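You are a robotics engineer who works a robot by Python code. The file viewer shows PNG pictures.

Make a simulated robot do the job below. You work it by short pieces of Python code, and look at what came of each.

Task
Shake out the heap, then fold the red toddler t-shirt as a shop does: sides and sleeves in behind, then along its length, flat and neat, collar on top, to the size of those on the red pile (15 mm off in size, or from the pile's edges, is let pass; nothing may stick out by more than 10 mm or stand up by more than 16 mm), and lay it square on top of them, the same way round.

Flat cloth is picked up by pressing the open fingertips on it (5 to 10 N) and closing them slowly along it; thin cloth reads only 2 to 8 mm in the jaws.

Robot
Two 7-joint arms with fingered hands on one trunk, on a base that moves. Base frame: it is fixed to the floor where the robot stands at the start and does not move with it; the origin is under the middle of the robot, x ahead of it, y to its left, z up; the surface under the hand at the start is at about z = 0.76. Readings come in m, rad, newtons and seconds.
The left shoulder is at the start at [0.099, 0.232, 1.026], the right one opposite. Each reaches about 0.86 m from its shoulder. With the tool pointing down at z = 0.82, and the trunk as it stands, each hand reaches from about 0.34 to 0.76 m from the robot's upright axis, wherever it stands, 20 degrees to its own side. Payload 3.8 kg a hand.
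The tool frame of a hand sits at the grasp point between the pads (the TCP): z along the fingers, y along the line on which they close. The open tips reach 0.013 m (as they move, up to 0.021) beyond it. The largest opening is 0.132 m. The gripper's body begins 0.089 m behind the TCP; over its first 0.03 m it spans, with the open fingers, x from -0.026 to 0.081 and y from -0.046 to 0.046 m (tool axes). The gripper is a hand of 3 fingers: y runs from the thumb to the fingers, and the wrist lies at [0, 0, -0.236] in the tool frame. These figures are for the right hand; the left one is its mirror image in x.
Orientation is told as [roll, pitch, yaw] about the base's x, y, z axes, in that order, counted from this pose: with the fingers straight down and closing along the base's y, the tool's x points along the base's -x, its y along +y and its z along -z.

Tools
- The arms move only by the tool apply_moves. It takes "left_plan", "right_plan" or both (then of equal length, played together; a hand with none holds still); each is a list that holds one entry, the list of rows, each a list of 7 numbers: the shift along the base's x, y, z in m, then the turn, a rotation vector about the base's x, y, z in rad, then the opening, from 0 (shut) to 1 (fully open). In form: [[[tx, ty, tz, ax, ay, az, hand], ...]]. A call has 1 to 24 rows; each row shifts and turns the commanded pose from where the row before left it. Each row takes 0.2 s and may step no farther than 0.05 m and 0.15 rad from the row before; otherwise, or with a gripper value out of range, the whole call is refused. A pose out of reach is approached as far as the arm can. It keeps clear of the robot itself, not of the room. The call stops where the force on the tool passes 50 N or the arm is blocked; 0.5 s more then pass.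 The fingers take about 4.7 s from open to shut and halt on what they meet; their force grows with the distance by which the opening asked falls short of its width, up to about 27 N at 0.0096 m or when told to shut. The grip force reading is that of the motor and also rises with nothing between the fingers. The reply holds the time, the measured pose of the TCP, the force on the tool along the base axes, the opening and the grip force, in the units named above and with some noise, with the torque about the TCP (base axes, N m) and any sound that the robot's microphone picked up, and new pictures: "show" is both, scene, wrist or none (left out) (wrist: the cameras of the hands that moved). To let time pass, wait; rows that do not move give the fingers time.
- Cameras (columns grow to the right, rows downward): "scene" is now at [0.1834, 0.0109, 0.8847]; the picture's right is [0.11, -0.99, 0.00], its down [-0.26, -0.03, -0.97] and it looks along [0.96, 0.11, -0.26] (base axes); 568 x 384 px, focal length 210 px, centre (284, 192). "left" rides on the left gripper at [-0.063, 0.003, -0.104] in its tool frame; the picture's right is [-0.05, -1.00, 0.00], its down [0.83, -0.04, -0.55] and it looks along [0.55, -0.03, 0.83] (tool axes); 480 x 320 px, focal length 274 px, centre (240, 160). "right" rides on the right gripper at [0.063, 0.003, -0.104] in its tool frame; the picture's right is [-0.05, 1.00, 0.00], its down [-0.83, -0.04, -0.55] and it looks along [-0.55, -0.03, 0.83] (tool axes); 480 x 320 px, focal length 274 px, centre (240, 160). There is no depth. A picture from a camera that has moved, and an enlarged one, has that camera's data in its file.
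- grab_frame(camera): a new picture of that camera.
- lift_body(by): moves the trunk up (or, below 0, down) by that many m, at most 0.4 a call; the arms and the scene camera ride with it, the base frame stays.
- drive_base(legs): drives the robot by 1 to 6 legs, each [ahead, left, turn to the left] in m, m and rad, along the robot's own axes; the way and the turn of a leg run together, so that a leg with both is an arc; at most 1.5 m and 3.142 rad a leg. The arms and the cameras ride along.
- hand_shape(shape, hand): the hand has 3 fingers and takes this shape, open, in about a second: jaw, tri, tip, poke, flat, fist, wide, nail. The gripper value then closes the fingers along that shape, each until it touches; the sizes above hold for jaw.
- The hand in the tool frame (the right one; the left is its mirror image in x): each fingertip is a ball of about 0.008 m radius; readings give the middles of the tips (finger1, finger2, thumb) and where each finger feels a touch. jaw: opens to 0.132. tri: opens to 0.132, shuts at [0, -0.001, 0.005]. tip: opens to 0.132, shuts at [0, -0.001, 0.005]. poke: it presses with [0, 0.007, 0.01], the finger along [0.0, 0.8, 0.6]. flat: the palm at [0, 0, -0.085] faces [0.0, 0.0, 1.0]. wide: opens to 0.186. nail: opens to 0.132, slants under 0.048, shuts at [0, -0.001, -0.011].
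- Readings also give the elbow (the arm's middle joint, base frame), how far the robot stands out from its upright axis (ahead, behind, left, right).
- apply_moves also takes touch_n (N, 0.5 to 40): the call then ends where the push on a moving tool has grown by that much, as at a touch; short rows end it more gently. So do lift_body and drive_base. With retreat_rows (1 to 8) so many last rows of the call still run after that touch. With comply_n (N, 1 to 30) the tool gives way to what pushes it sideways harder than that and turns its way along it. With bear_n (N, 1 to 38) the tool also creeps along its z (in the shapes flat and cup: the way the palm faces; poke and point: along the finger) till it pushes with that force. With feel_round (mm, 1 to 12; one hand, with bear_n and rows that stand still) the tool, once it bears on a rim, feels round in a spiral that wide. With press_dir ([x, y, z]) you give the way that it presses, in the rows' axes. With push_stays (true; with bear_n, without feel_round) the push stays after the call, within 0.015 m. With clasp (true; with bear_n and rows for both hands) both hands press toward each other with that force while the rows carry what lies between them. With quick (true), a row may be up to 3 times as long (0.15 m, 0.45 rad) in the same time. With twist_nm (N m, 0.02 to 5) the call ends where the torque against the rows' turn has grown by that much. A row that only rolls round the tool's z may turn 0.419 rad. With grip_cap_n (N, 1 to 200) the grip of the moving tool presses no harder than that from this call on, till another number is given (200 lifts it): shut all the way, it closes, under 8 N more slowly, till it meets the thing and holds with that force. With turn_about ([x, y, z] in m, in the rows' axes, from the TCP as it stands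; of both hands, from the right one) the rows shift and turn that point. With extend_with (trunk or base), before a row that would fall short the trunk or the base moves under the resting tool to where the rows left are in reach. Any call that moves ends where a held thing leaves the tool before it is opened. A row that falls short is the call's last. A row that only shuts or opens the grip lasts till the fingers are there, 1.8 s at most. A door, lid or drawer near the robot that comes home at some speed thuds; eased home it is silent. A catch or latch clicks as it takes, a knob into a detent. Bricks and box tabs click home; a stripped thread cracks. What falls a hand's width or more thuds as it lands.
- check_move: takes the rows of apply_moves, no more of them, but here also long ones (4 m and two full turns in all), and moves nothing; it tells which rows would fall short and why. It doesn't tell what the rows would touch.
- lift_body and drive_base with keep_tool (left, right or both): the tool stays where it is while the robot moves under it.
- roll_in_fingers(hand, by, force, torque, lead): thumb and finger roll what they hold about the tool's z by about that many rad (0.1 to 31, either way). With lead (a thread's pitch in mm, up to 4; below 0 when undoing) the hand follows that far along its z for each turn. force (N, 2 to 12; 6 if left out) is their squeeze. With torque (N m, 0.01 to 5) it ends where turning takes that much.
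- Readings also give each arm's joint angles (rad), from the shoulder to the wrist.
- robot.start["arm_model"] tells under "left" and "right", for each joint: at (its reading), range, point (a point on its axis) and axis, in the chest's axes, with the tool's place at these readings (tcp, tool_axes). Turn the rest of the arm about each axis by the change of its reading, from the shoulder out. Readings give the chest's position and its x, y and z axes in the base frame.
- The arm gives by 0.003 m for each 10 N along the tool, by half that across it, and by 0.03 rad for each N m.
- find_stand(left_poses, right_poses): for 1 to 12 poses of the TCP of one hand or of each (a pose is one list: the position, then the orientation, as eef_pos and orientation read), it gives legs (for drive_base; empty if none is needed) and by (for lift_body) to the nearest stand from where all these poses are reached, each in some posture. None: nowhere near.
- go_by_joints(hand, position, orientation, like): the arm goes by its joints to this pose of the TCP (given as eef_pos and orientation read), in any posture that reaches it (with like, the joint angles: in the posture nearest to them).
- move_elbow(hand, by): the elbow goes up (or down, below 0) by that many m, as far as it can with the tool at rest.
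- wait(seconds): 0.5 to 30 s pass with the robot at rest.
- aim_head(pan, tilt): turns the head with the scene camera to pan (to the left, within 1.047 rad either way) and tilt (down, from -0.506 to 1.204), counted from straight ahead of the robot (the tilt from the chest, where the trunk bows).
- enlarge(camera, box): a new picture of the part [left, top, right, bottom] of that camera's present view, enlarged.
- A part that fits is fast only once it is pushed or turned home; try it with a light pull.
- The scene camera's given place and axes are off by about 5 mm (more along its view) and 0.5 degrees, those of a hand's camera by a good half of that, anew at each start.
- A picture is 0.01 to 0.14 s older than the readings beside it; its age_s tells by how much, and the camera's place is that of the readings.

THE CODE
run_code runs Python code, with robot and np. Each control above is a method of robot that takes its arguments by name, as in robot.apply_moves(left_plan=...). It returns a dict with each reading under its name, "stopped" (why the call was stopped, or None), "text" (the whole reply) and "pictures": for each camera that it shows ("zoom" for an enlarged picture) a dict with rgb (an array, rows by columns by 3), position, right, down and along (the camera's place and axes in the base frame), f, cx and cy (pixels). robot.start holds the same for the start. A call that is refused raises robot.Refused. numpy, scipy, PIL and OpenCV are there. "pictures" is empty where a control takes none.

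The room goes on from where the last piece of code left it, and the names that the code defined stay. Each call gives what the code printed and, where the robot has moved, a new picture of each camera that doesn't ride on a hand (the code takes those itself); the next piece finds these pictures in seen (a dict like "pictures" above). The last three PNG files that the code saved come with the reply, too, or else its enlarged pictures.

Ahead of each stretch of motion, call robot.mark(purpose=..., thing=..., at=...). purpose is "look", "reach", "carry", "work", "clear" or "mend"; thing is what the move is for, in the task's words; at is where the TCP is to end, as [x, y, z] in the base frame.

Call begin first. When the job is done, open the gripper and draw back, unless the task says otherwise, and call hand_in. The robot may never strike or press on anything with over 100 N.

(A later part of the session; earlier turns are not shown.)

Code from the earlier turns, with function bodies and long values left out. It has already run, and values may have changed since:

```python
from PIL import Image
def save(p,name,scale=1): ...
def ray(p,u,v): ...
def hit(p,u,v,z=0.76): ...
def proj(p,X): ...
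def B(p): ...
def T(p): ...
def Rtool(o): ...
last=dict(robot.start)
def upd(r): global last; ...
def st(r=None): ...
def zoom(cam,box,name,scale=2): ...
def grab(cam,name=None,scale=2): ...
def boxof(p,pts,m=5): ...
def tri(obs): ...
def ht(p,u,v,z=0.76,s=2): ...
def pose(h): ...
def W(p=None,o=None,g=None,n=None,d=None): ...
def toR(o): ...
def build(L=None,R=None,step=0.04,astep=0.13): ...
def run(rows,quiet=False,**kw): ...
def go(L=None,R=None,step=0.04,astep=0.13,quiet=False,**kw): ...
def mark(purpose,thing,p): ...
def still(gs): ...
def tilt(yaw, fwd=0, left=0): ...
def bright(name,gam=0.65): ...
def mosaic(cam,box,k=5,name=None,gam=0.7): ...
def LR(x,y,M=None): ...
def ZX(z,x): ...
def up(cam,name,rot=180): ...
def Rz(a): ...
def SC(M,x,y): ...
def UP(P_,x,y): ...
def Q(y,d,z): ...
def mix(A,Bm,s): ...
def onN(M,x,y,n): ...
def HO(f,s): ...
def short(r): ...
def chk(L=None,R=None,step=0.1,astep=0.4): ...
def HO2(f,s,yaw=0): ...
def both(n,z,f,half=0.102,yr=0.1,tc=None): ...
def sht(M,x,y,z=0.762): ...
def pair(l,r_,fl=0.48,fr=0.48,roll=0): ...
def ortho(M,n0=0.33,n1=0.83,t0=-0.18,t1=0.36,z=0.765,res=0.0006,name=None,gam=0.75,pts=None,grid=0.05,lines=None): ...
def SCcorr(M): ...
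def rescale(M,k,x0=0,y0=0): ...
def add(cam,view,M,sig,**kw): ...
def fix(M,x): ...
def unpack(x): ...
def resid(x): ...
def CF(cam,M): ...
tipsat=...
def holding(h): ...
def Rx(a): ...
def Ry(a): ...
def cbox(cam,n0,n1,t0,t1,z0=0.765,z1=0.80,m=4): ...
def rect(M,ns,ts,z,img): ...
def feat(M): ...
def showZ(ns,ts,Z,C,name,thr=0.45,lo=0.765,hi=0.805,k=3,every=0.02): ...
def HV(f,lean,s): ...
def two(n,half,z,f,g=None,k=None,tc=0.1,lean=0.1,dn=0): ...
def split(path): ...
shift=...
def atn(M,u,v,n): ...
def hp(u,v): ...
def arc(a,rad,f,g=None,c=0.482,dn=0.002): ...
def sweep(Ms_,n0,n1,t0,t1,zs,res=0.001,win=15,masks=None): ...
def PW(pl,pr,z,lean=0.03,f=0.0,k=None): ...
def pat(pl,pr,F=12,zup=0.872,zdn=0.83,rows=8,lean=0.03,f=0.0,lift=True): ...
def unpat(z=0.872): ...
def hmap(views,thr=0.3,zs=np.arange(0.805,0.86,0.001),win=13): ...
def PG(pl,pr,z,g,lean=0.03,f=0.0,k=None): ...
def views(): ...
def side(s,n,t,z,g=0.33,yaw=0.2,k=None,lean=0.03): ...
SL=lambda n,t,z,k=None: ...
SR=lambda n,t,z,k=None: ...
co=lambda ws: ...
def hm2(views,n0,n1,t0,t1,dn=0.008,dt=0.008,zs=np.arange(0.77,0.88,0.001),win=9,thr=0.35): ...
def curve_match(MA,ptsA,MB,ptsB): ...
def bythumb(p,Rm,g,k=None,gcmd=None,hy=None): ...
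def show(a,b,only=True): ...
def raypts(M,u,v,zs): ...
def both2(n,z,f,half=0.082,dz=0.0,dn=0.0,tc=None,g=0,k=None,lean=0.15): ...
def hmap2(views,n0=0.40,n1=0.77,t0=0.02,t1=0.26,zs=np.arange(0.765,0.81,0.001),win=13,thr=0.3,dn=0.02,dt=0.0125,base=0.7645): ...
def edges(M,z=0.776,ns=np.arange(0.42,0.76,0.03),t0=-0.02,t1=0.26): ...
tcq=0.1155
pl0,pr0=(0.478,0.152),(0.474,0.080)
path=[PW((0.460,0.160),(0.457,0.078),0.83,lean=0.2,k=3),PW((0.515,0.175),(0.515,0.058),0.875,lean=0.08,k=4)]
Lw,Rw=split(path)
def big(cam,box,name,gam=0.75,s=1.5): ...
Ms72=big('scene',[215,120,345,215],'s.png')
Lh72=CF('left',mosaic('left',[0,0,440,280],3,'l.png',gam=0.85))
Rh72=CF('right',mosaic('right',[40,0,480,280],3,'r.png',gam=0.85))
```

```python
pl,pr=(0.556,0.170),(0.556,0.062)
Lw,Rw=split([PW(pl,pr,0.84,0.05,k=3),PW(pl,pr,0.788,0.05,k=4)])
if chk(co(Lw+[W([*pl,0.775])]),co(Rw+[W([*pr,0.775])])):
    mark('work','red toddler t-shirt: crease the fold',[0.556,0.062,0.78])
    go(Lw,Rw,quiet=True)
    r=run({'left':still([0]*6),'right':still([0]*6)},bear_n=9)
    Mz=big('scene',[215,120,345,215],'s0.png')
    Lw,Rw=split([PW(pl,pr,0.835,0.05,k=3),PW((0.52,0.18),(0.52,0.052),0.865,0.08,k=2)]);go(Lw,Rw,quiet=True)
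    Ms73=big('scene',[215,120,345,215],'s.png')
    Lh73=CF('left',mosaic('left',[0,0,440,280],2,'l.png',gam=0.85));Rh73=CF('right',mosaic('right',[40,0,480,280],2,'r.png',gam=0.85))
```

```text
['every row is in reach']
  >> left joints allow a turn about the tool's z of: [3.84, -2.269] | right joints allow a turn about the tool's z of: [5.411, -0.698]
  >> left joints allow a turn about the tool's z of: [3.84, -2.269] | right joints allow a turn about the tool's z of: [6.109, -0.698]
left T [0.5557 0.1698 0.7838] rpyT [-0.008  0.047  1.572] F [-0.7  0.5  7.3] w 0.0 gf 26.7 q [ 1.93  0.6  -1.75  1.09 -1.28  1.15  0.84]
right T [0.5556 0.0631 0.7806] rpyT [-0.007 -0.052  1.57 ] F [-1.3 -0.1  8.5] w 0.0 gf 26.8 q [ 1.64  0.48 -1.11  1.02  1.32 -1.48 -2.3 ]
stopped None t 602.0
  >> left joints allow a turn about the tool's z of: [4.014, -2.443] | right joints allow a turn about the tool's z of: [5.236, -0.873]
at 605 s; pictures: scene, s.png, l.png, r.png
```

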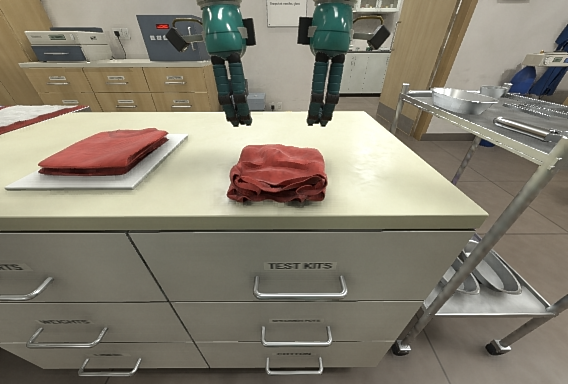

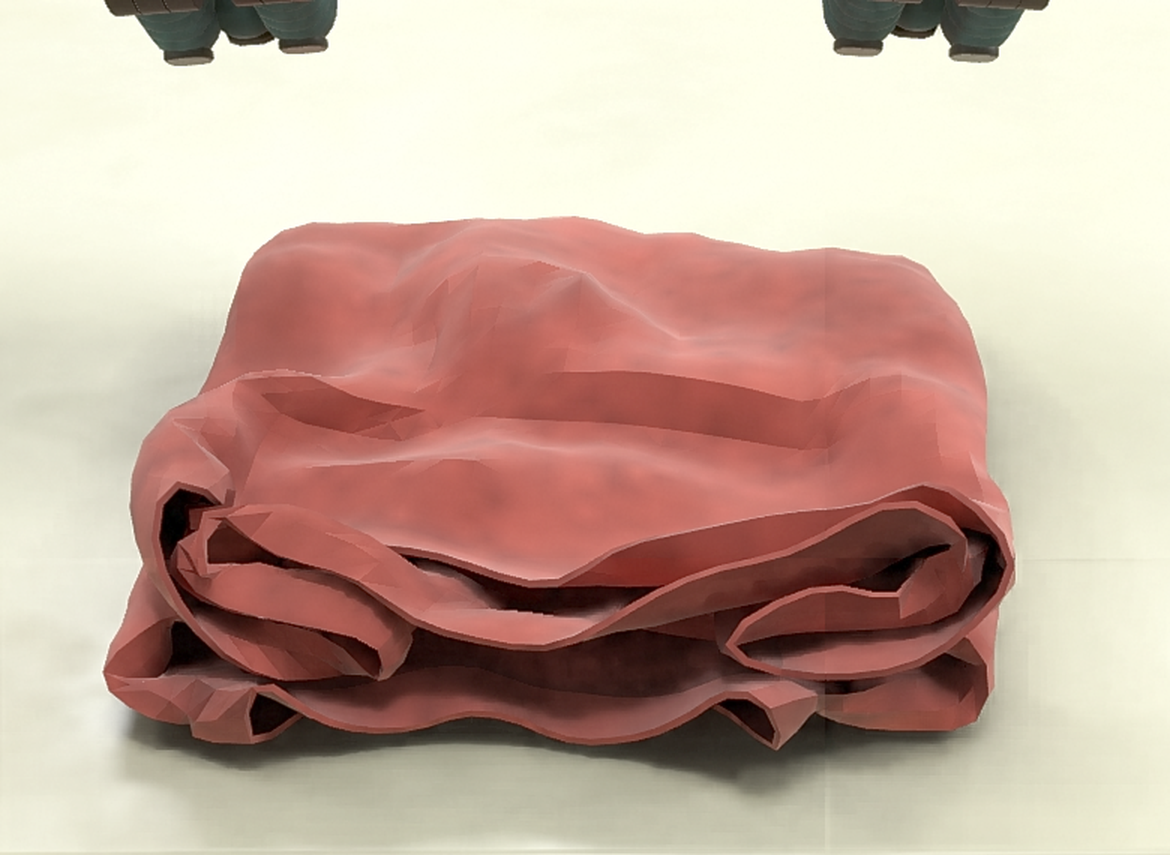

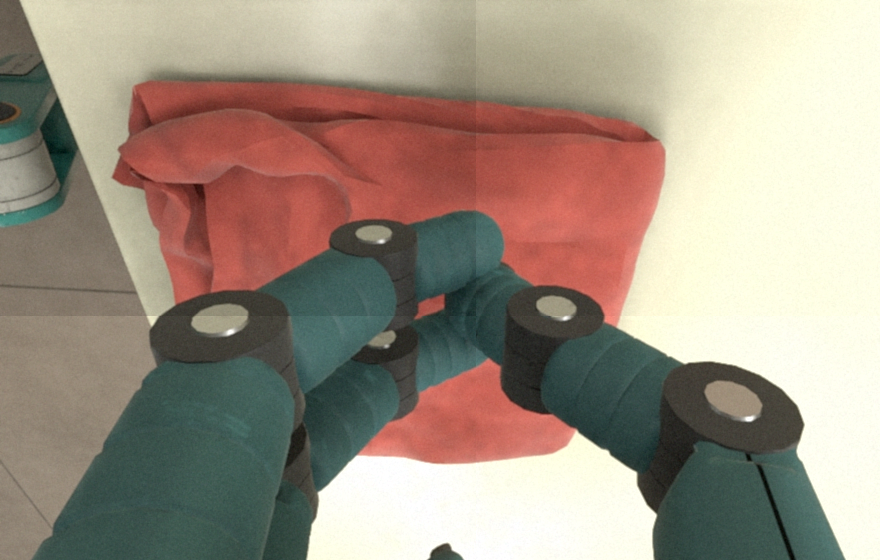

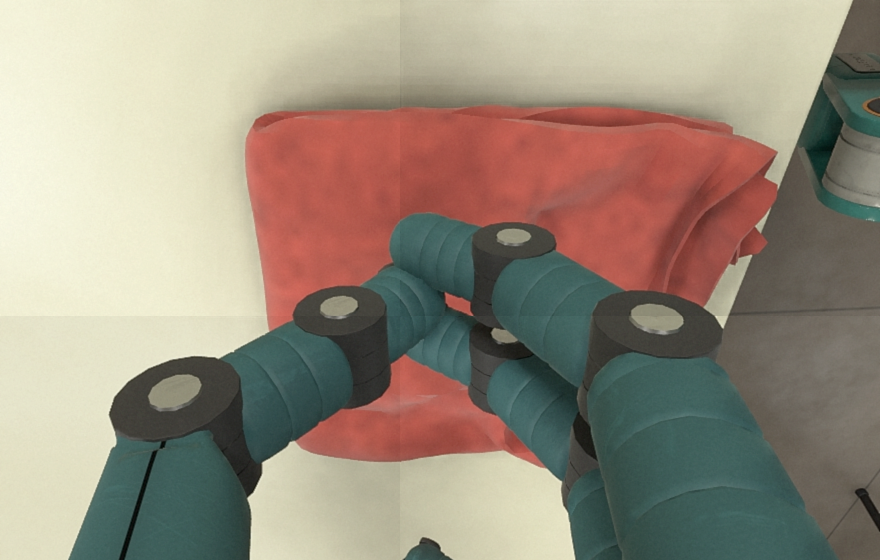

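```python
st()
```

```text
left T [0.5209 0.1801 0.8614] rpyT [0.004 0.078 1.574] F [0.2 0.1 0.7] w 0.0 gf 3.3 q [ 2.05  0.79 -1.71  1.39 -1.25  1.2   0.96]
right T [0.5205 0.0513 0.8601] rpyT [ 0.002 -0.073  1.569] F [ 0.8  1.2 -0.3] w 0.0 gf 2.7 q [ 1.66  0.64 -1.02  1.34  1.39 -1.64 -2.14]
stopped None t 604.1
at 605 s; pictures: none, as the robot has not moved
```

```python
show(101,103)
ML=CF('left',mosaic('left',[0,0,480,320],2,'l.png',0.8));MR=CF('right',mosaic('right',[0,0,480,320],2,'r.png',0.8))
MS=CF('scene',mosaic('scene',[215,140,365,270],6,'s.png',0.7))
```

```text
at 605 s; pictures: l.png, r.png, s.png
```

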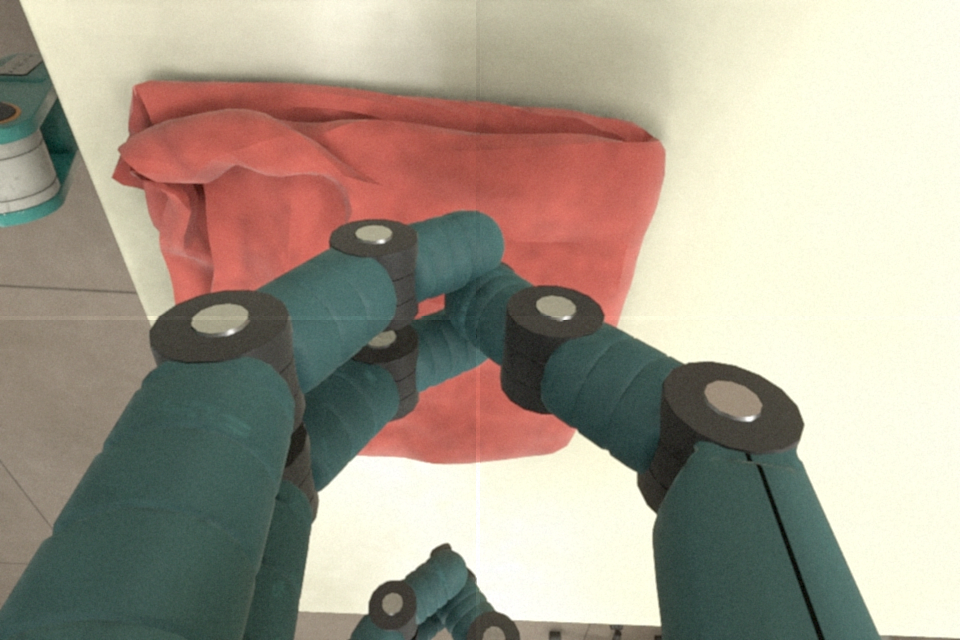

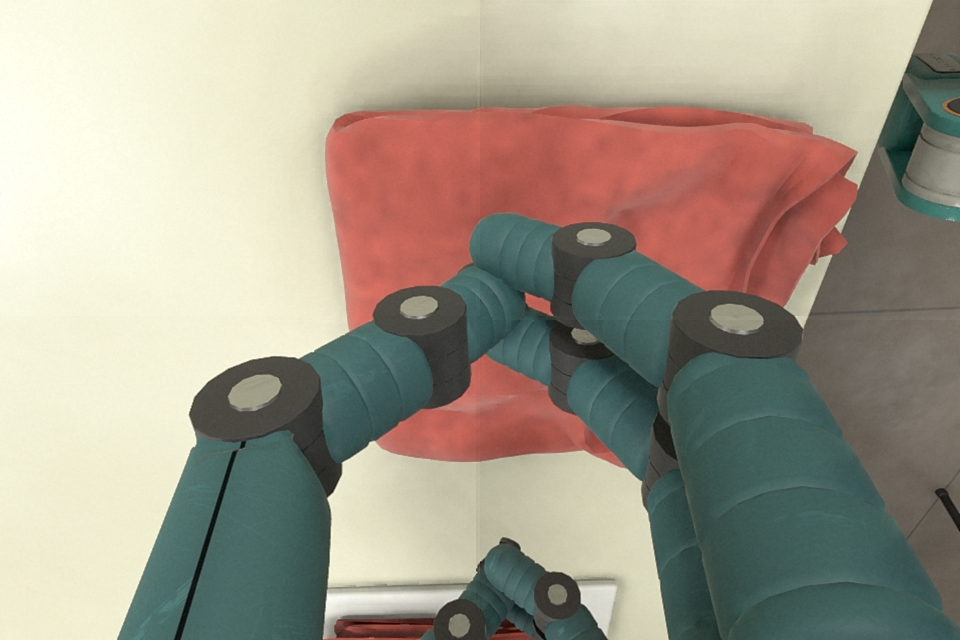

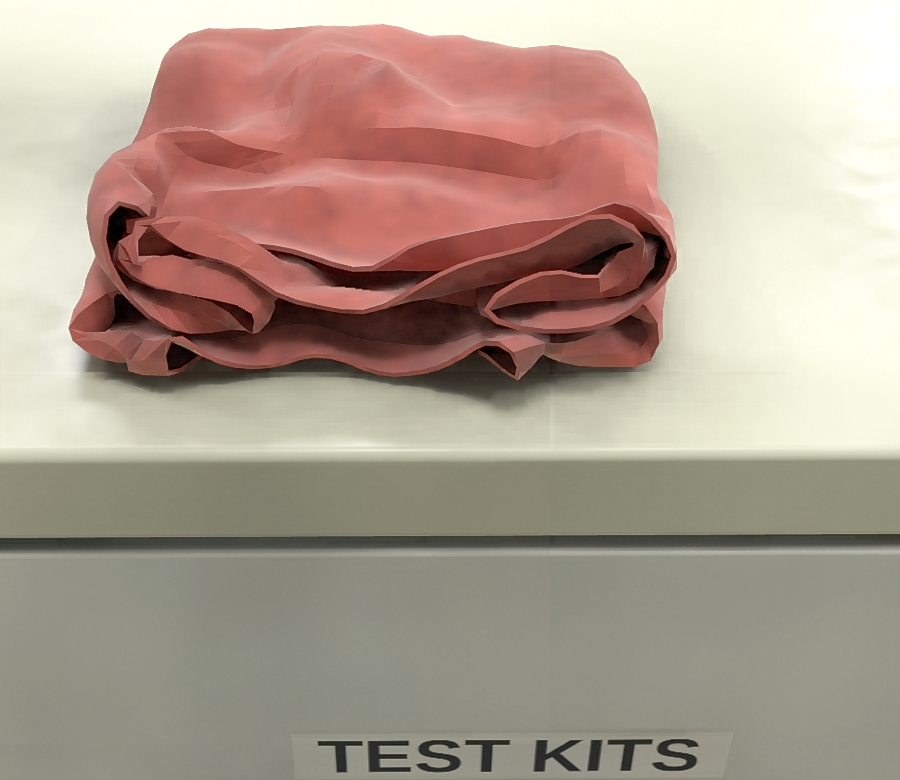

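```python
ML=CF('left',mosaic('left',[40,20,360,250],4,None));MR=CF('right',mosaic('right',[140,30,450,250],4,None))
a=ortho(ML,0.36,0.61,0.10,0.23,0.785,0.0003,grid=0.02);b=ortho(MR,0.36,0.61,0.0,0.13,0.785,0.0003,grid=0.02)
Image.fromarray(np.hstack([a,b])).save('o1.png')
H_,C_=hmap2([ML,MR,MS],0.39,0.60,0.02,0.22,dn=0.0125,zs=np.arange(0.765,0.82,0.001))
print(last['robot x, y, heading'])
```

```text
210  197  185  172  160  147  135  122  110   97   85   72   60   47   35
0.585     .    .    .    .    .    .    .    .    .    .    .    .    .    .    .
0.573     .    .   10    .    .    .    .   15   13   11    .    .    .    .    .
0.560     .    .    .    .   29    .    .    .    .   12    .    .    .    .    .
0.548     .    .   32   32    9    .    .    .    .   12   28   33    .    .    .
0.535     .    .   33   32   29    .    .    .    .    .    7   40   32    6    .
0.523     .    4   33   32   17    .   39   47    .    .    .   33   32    .    .
0.510     .    4   31   25   26   51   47    .    .    .    .   22   32   33   28
0.498     .    5   30    .   28   51    .    .    .    .    .    .    .   33    .
0.485     .    .    6    .   39    .    .    .    .    .    .    .    .   33    .
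0.473     .    .   36    .    .    .    .    .    .    .    .    .   32   33    .
0.460     .    .   36    .   42   25    .    .    .    .   16    .    .   32    .
0.448     .    .   37   37   52   51    .    .    .    .   29   49    .    .    .
0.435     .    .   43   43   24   40   25    .    .    .   29   30   24    .    .
0.423     .    .   43   24   24   40   14    .    .    .    .   42   32    .    .
0.410     .    .    .    .    .    .   24    .    .    .    .    .    .    .    .
0.398     .    .    .    .    .    .    .    .    .    .    .    .    .    .    .
[-0.0253, 0.1144, -0.197]
at 605 s; pictures: o1.png
```

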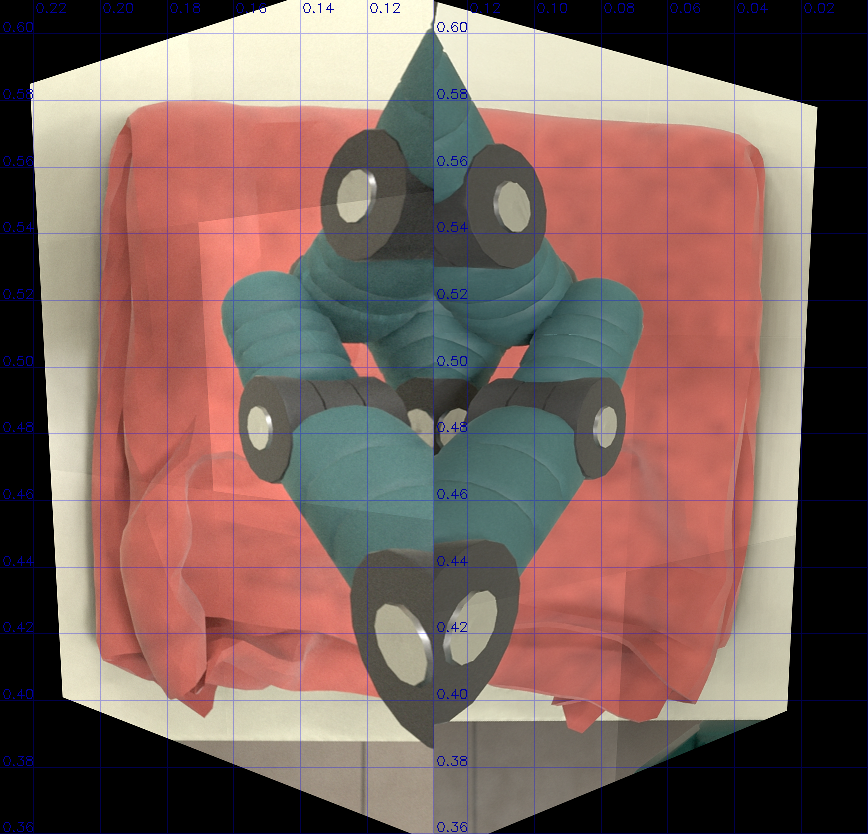

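```python
tc=0.117
path=[two(0.475,0.060,0.835,0.03,0,tc=tc,lean=0.05),two(0.459,0.059,0.805,0.05,0,k=3,tc=tc,lean=0.04),two(0.450,0.060,0.791,0.05,0,k=3,tc=tc,lean=0.04)]
Lw,Rw=split(path)
if chk(Lw,Rw):
    mark('work','red toddler t-shirt',[0.45,tc,0.785])
    go(Lw,Rw,step=0.02)
    r=run({'left':still([0]*6),'right':still([0]*6)},bear_n=7)
    ML=CF('left',up('left','l.png',0));MR=CF('right',up('right','r.png',0))
    MS=CF('scene',mosaic('scene',[215,130,365,240],6,'s.png',0.7))
```

```text
['every row is in reach']
  >> left joints allow a turn about the tool's z of: [4.189, -1.745] | right joints allow a turn about the tool's z of: [5.061, -1.047]
left T [0.4496 0.1773 0.7909] rpyT [-0.049  0.04   1.571] F [ 0.3 -0.1  1.1] w 0.0 gf 27.3 q [ 2.02  0.81 -1.84  1.72 -1.49  1.01  1.3 ]
right T [0.4501 0.057  0.7909] rpyT [-0.049 -0.042  1.577] F [ 0.7  1.1 -0.3] w 0.0 gf 27.3 q [ 1.51  0.69 -1.11  1.66  1.25 -1.55 -1.9 ]
stopped None t 606.8
  >> left joints allow a turn about the tool's z of: [4.189, -1.745] | right joints allow a turn about the tool's z of: [5.236, -1.047]
left T [0.4501 0.1765 0.7836] rpyT [-0.049  0.04   1.571] F [ 0.  -0.2  3.8] w 0.0 gf 26.6 q [ 2.    0.79 -1.85  1.7  -1.5   1.    1.3 ]
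right T [0.4502 0.0577 0.7811] rpyT [-0.049 -0.043  1.577] F [-0.5 -0.3  6.4] w 0.0 gf 26.7 q [ 1.5   0.68 -1.12  1.65  1.23 -1.54 -1.9 ]
stopped None t 608.7
at 609 s; pictures: scene, l.png, r.png, s.png
```

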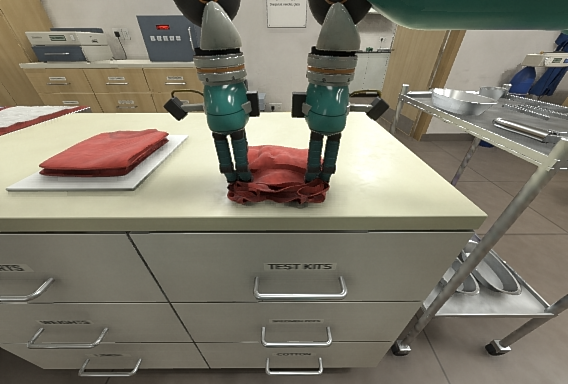

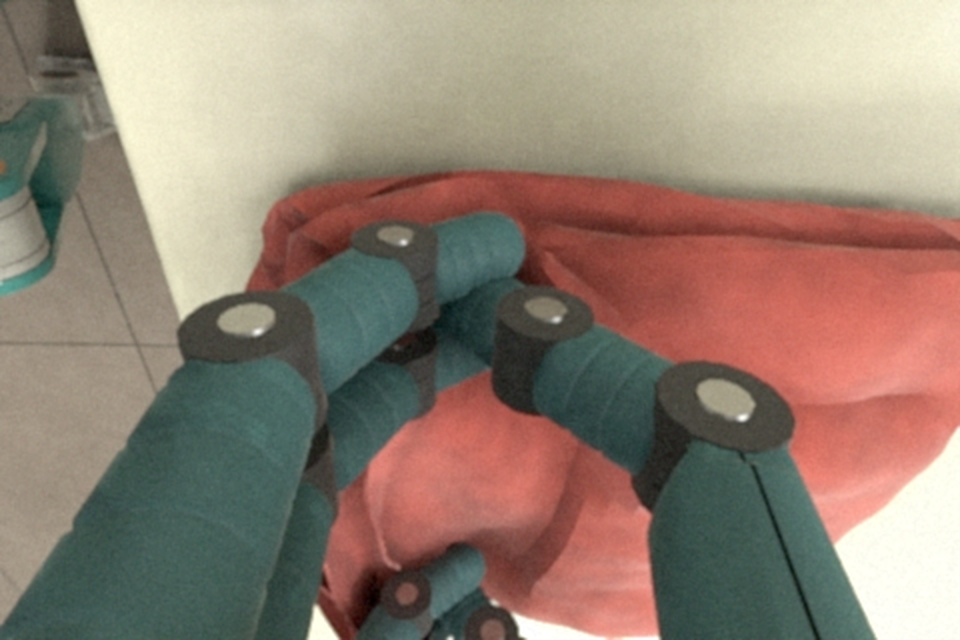

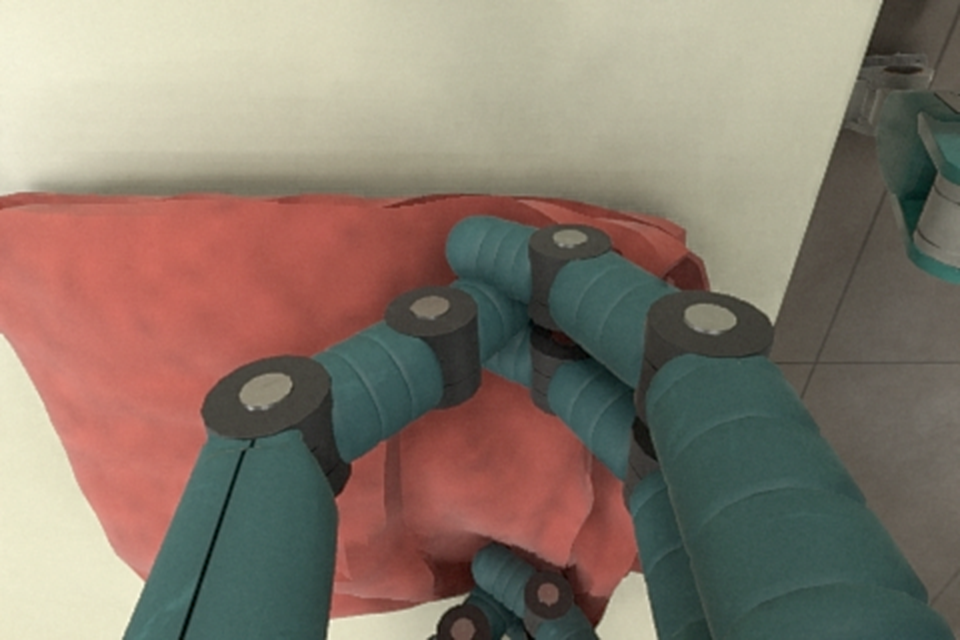

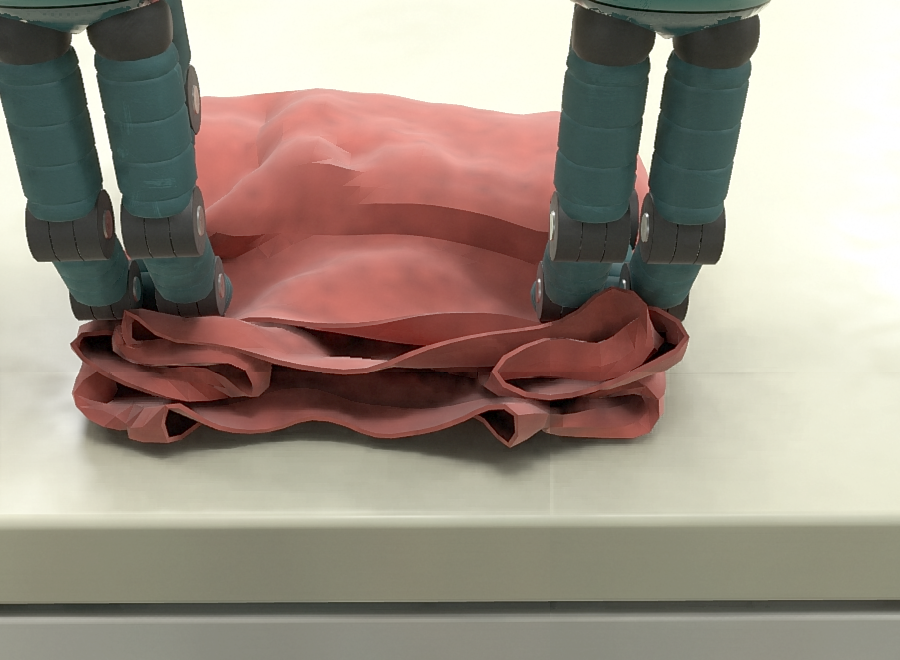

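```python
mark('work','red toddler t-shirt',[0.385,tc,0.784])
MS0=MS
rows=still([0]*2)+shift([-0.025,0,0],5,0);r=run({'left':rows,'right':rows},bear_n=3.5)
ML=CF('left',up('left','l.png',0));MR=CF('right',up('right','r.png',0))
MS=CF('scene',mosaic('scene',[215,130,365,240],6,'s.png',0.7))
```

```text
>> left joints allow a turn about the tool's z of: [4.363, -1.571] | right joints allow a turn about the tool's z of: [5.061, -1.222]
left T [0.4263 0.1769 0.7834] rpyT [-0.049  0.04   1.571] F [ 1.2 -0.2  3.7] w 0.0 gf 26.9 q [ 2.01  0.82 -1.86  1.8  -1.55  0.99  1.4 ]
right T [0.4268 0.058  0.7812] rpyT [-0.052 -0.045  1.577] F [2.  1.2 3.1] w 0.0 gf 27.2 q [ 1.48  0.7  -1.13  1.75  1.22 -1.55 -1.83]
stopped None t 610.6
at 611 s; pictures: scene, l.png, r.png, s.png
```

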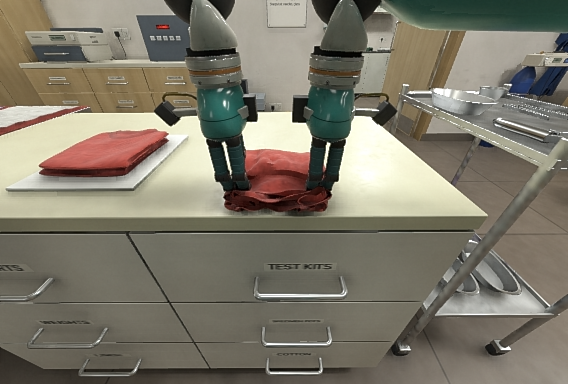

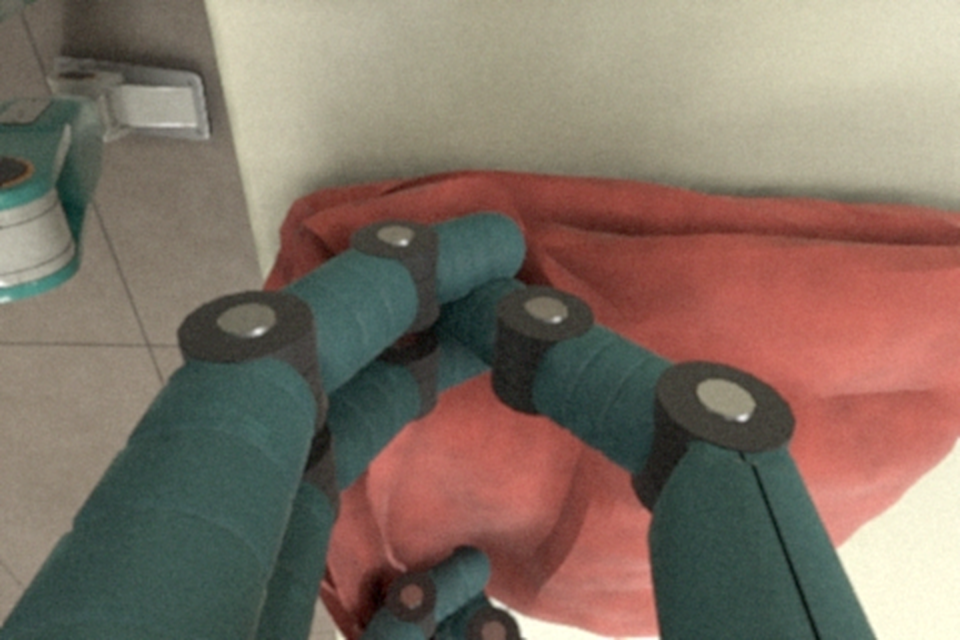

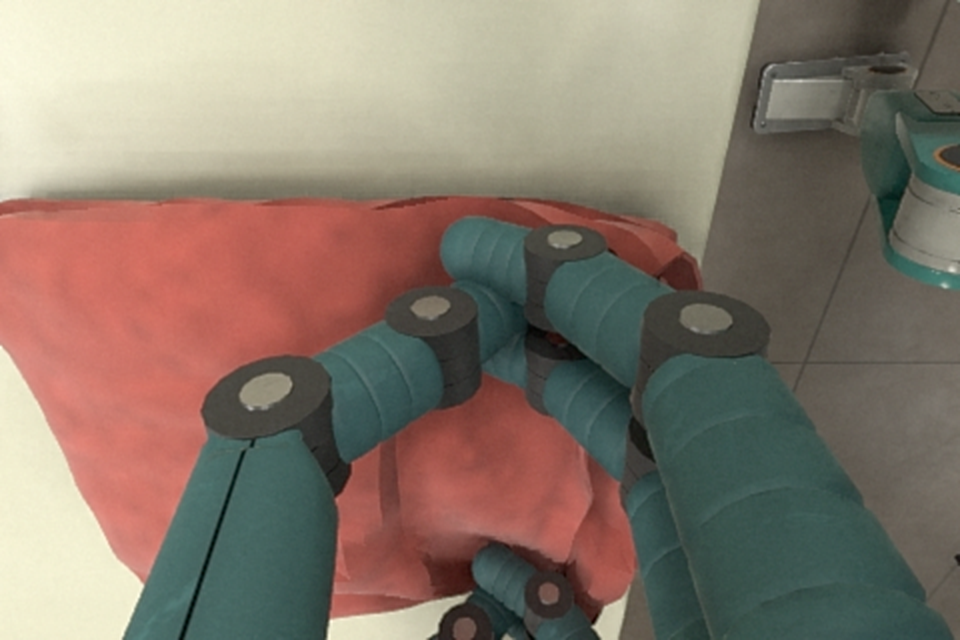

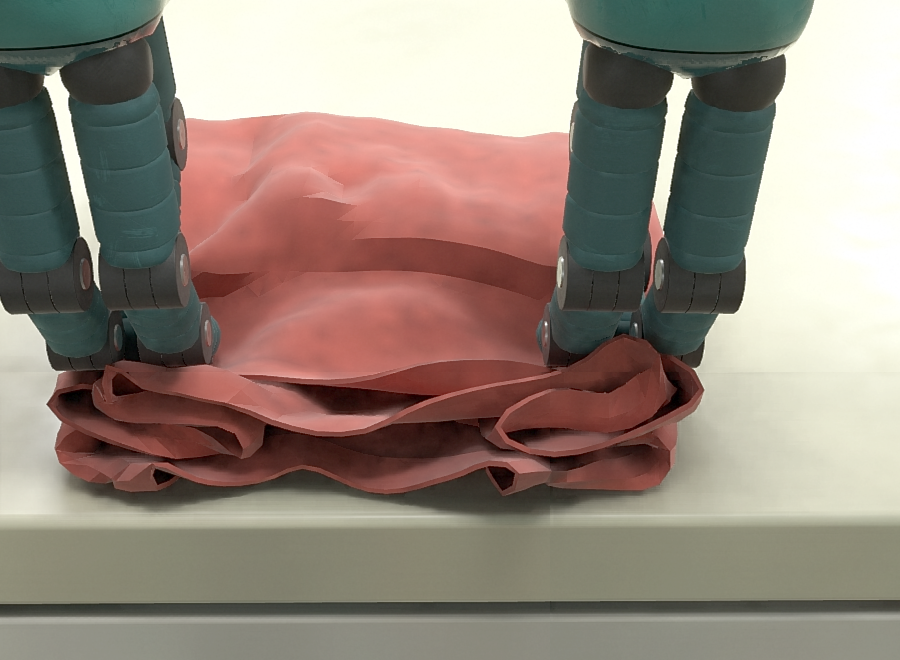

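```python
rows=shift([-0.042,0,0],7,0);r=run({'left':rows,'right':rows},bear_n=3.3)
mark('reach','red toddler t-shirt',[0.383,tc,0.763])
Lw,Rw=split([two(0.386,0.059,0.82,0.08,0,2,tc=tc,lean=0.06),two(0.37,0.058,0.868,0.25,0.7,3,tc=tc,lean=0.1)])
r=go(L=Lw,R=Rw,step=0.03)
MS=CF('scene',mosaic('scene',[205,140,375,270],5,'s.png',0.7))
PL=CF('left',up('left','l.png',0));PR=CF('right',grab('right'))
a=ortho(PL,0.27,0.55,0.085,0.225,0.775,0.0004,grid=0.02);b=ortho(PR,0.27,0.55,0.005,0.145,0.775,0.0004,grid=0.02)
Image.fromarray(np.hstack([a,b])).save('o1.png')
```

```text
>> left joints allow a turn about the tool's z of: [4.538, -1.396] | right joints allow a turn about the tool's z of: [4.887, -1.396]
left T [0.3841 0.1762 0.7831] rpyT [-0.049  0.04   1.571] F [ 1.3 -0.2  3.2] w 0.0 gf 26.9 q [ 2.02  0.84 -1.87  1.96 -1.64  0.99  1.56]
right T [0.3849 0.0578 0.7805] rpyT [-0.052 -0.045  1.577] F [1.7 1.1 3.6] w 0.0 gf 27.1 q [ 1.44  0.72 -1.13  1.92  1.19 -1.58 -1.71]
stopped None t 612.6
  >> left joints allow a turn about the tool's z of: [5.061, -1.222] | right joints allow a turn about the tool's z of: [4.712, -1.571]
left T [0.3692 0.1751 0.8674] rpyT [-0.251  0.096  1.541] F [0.1 0.  0.5] w 0.0899 gf 0.0 q [ 2.2   0.98 -1.83  2.26 -1.8   1.04  1.8 ]
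right T [0.3686 0.0581 0.8658] rpyT [-0.25  -0.098  1.588] F [ 0.6  0.9 -0.5] w 0.088 gf 0.0 q [ 1.53  0.81 -1.05  2.21  1.16 -1.67 -1.51]
stopped None t 614.2
at 614 s; pictures: scene, s.png, l.png, o1.png
```

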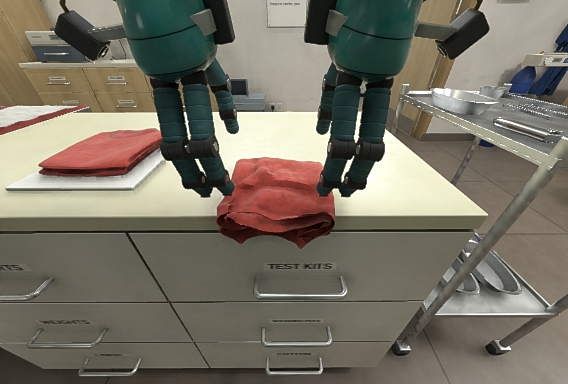

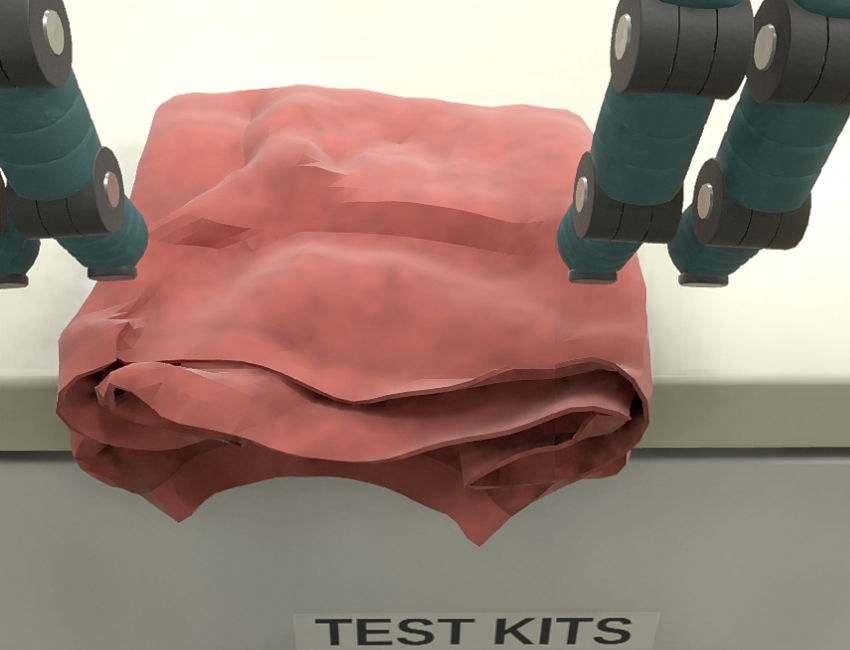

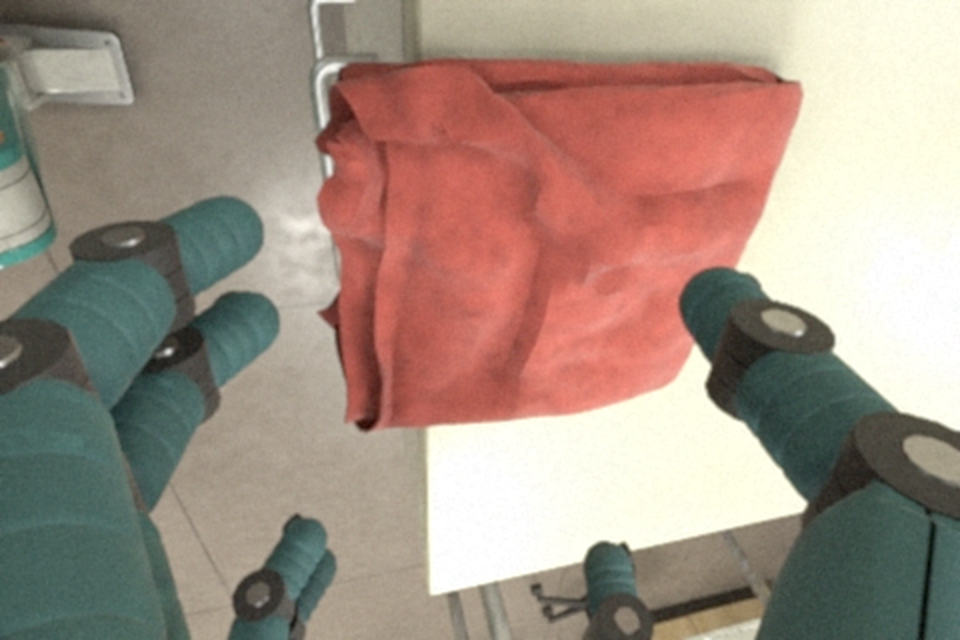

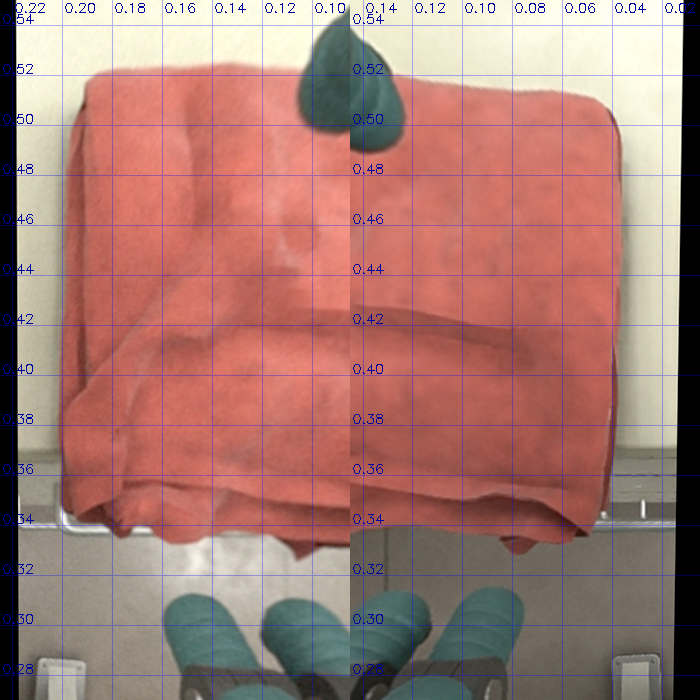

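```python
Mflat=(PL,PR,MS)
r=upd(robot.drive_base(legs=[[-0.08,0.0,0.0]]));st()
tc=TCp=0.119
path=[two(0.303,0.056,0.81,0.7,0.93,tc=TCp),two(0.32,0.056,0.764,1.0,tc=TCp),two(0.345,0.056,0.762,1.0,k=2,tc=TCp)]
Lw,Rw=split(path)
Lc,Rc=split(path+[two(0.383,0.056,0.762,1.0,tc=TCp),two(0.356,0.056,0.789,1.0,tc=TCp)])
if chk(L=Lc,R=Rc,step=0.03,astep=0.13):
    r=go(L=Lw,R=Rw,step=0.03)
    print([q for q in tipsat('left',0)],[q for q in tipsat('right',0)])
    PL=up('left','l.png',0);PR=up('right','r.png',0)
```

```text
left T [0.2897 0.1749 0.8675] rpyT [-0.251  0.096  1.539] F [ 0.  -0.2  0.5] w 0.0909 gf 0.1 q [ 2.2   0.98 -1.83  2.26 -1.8   1.04  1.79]
right T [0.289  0.0578 0.8663] rpyT [-0.248 -0.098  1.588] F [ 0.5  1.2 -0.2] w 0.0909 gf 0.1 q [ 1.53  0.81 -1.05  2.21  1.16 -1.67 -1.51]
stopped None t 615.6
['every row is in reach']
  >> left joints allow a turn about the tool's z of: [5.934, 0.0] | right joints allow a turn about the tool's z of: [4.014, -2.967]
left T [0.3457 0.1748 0.7618] rpyT [-1.004  0.052  1.488] F [ 0.4 -0.   0.7] w 0.1235 gf 0.1 q [ 2.13  0.31 -2.48  2.17 -2.86  1.5   2.91]
right T [0.3455 0.0625 0.7613] rpyT [-0.999 -0.051  1.653] F [ 0.2  0.9 -0.4] w 0.1226 gf 0.0 q [ 1.34  0.69 -1.6   2.14 -0.09 -1.61 -1.26]
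stopped None t 617.8
[array([0.315 , 0.1868, 0.6989]), array([0.3113, 0.1626, 0.7005]), array([0.3873, 0.174 , 0.8189])] [array([0.312 , 0.0507, 0.699 ]), array([0.3116, 0.074 , 0.7013]), array([0.3878, 0.0625, 0.8191])]
at 618 s; pictures: scene, l.png, r.png
```

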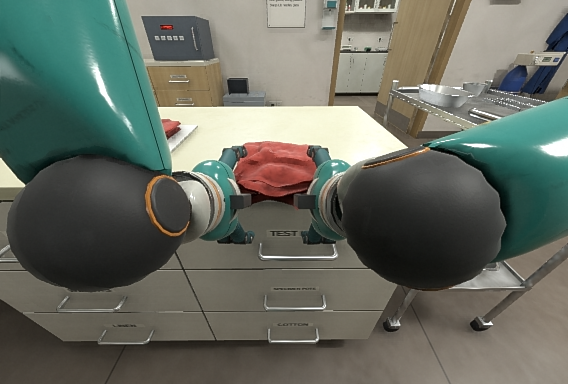

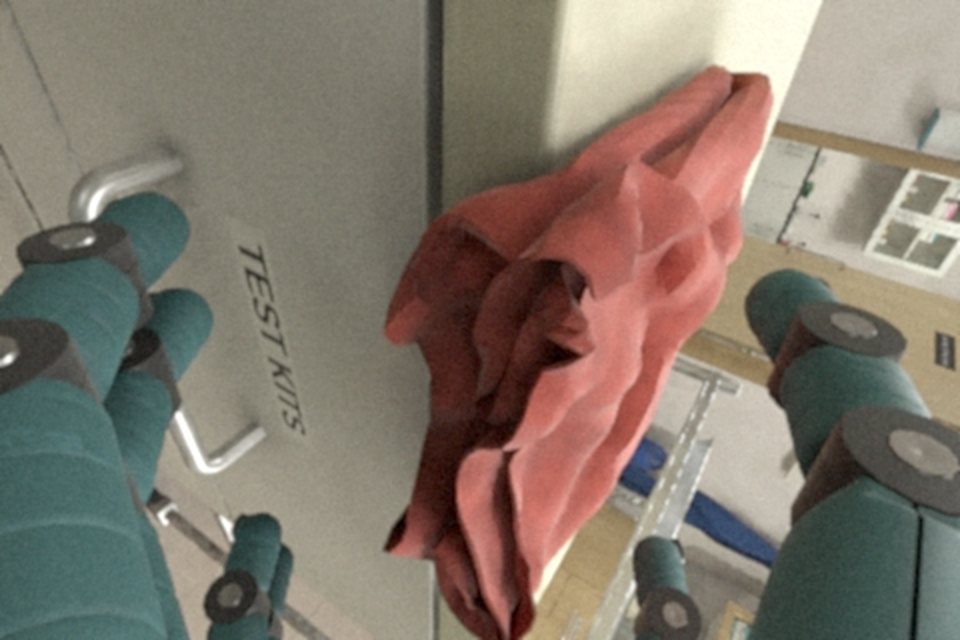

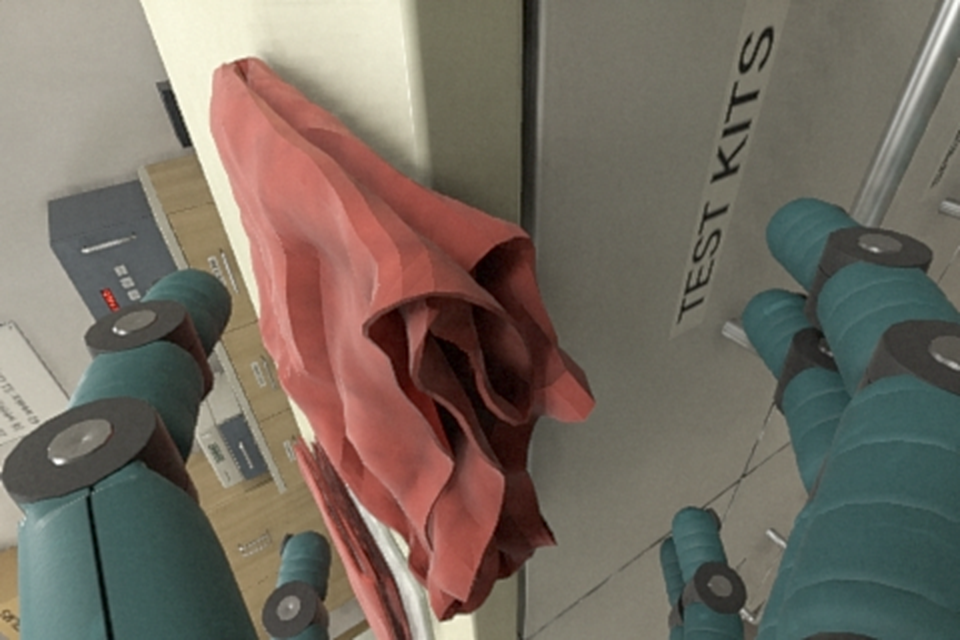

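```python
Pl=CF('left',PL);Pr=CF('right',PR)
print('neckL',tri([(Pl,388/2,335/2),(Pr,554/2,543/2)]));print('neckR',tri([(Pl,387/2,549/2),(Pr,592/2,410/2)]))
print('lip L',atn(Pl,440/2,100/2,0.372),atn(Pl,552/2,100/2,0.372),' lip R',atn(Pr,523/2,100/2,0.372),atn(Pr,415/2,100/2,0.372))
Ms=CF('scene',mosaic('scene',[225,135,335,215],6,'s.png',0.55))
print('handle',tri([(Pl,205/2,467/2),(Pr,728/2,330/2)]))
print(last['robot x, y, heading'],T(list(last['robot x, y, heading'][:2])+[0]))
```

```text
neckL (array([0.3342, 0.165 , 0.7452]), array([0.0007, 0.0007]))
neckR (array([0.3236, 0.0869, 0.7471]), array([0., 0.]))
lip L [0.372  0.2056 0.7314] [0.372  0.2117 0.7605]  lip R [0.372  0.0311 0.7314] [0.372  0.0251 0.7598]
handle (array([0.3182, 0.0935, 0.6876]), array([0.0102, 0.0102]))
[-0.1032, 0.1287, -0.197] [-0.1256  0.1069  0.    ]
at 618 s; pictures: s.png
```

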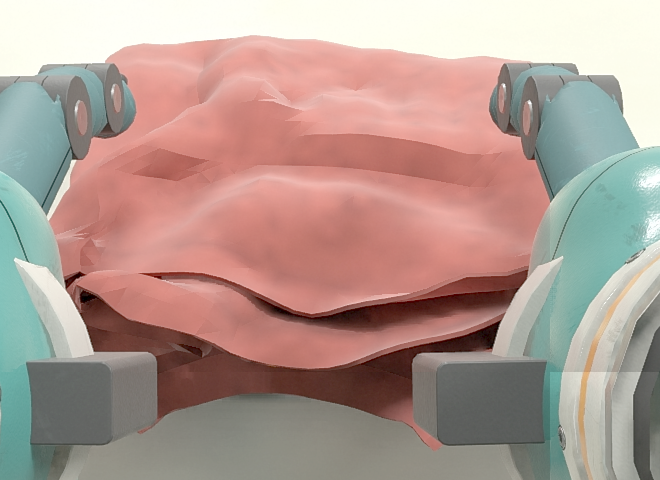

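```python
hf=0.056;TCp=tc=0.1195
cd=np.array([np.cos(1.0),np.sin(1.0)]);zd=np.array([np.sin(1.0),-np.cos(1.0)])
path=[];wprev=0.124
for fp,w,k in(((0.3565,0.72),0.092,6),((0.3565,0.742),0.064,5),((0.353,0.758),0.044,4),((0.3515,0.772),0.025,4),((0.3525,0.783),0.0,5)):
    tcp=np.array(fp)+(w/2+0.008)*cd-0.005*zd
    path.append((tcp,w,k))
rowsW=[two(0.383,hf,0.762,1.0,0.93,4,tc=TCp,dn=0.0005)];prev=np.array([0.383,0.762])
for tcp,w,k in path:
    for i in range(1,k+1):
        q=prev+(tcp-prev)*i/k;ww=wprev+(w-wprev)*i/k
        rowsW.append(two(q[0],hf,q[1],1.0,ww/0.132,1,tc=TCp,dn=0.001))
    prev=tcp;wprev=w
Lw,Rw=split(rowsW[:12])
Lc,Rc=split(rowsW[::2])
if chk(co(Lc),co(Rc)):
    mark('work','red toddler t-shirt',[prev[0],tc,prev[1]])
    r=go(L=Lw,R=Rw)
    print(tipsat('left',0),tipsat('right',0))
    PL=up('left','l.png',0);PR=up('right','r.png',0)
```

```text
['every row is in reach']
  >> left joints allow a turn about the tool's z of: [5.934, -0.175] | right joints allow a turn about the tool's z of: [4.014, -2.793]
left T [0.375  0.1752 0.7774] rpyT [-1.004  0.052  1.488] F [ 0.1 -0.2  0.3] w 0.0661 gf 1.9 q [ 2.2   0.35 -2.49  2.14 -2.85  1.39  2.89]
right T [0.3726 0.0632 0.7785] rpyT [-1.009 -0.059  1.653] F [ 0.8  1.2 -0.3] w 0.0649 gf 4.4 q [ 1.38  0.71 -1.56  2.12 -0.04 -1.55 -1.28]
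stopped None t 621.3
[array([0.3583, 0.1869, 0.7407]), array([0.3566, 0.1626, 0.7408]), array([0.4013, 0.1744, 0.8116])] [array([0.3563, 0.0514, 0.7411]), array([0.3548, 0.0759, 0.7428]), array([0.3983, 0.0631, 0.812 ])]
at 622 s; pictures: scene, l.png, r.png
```

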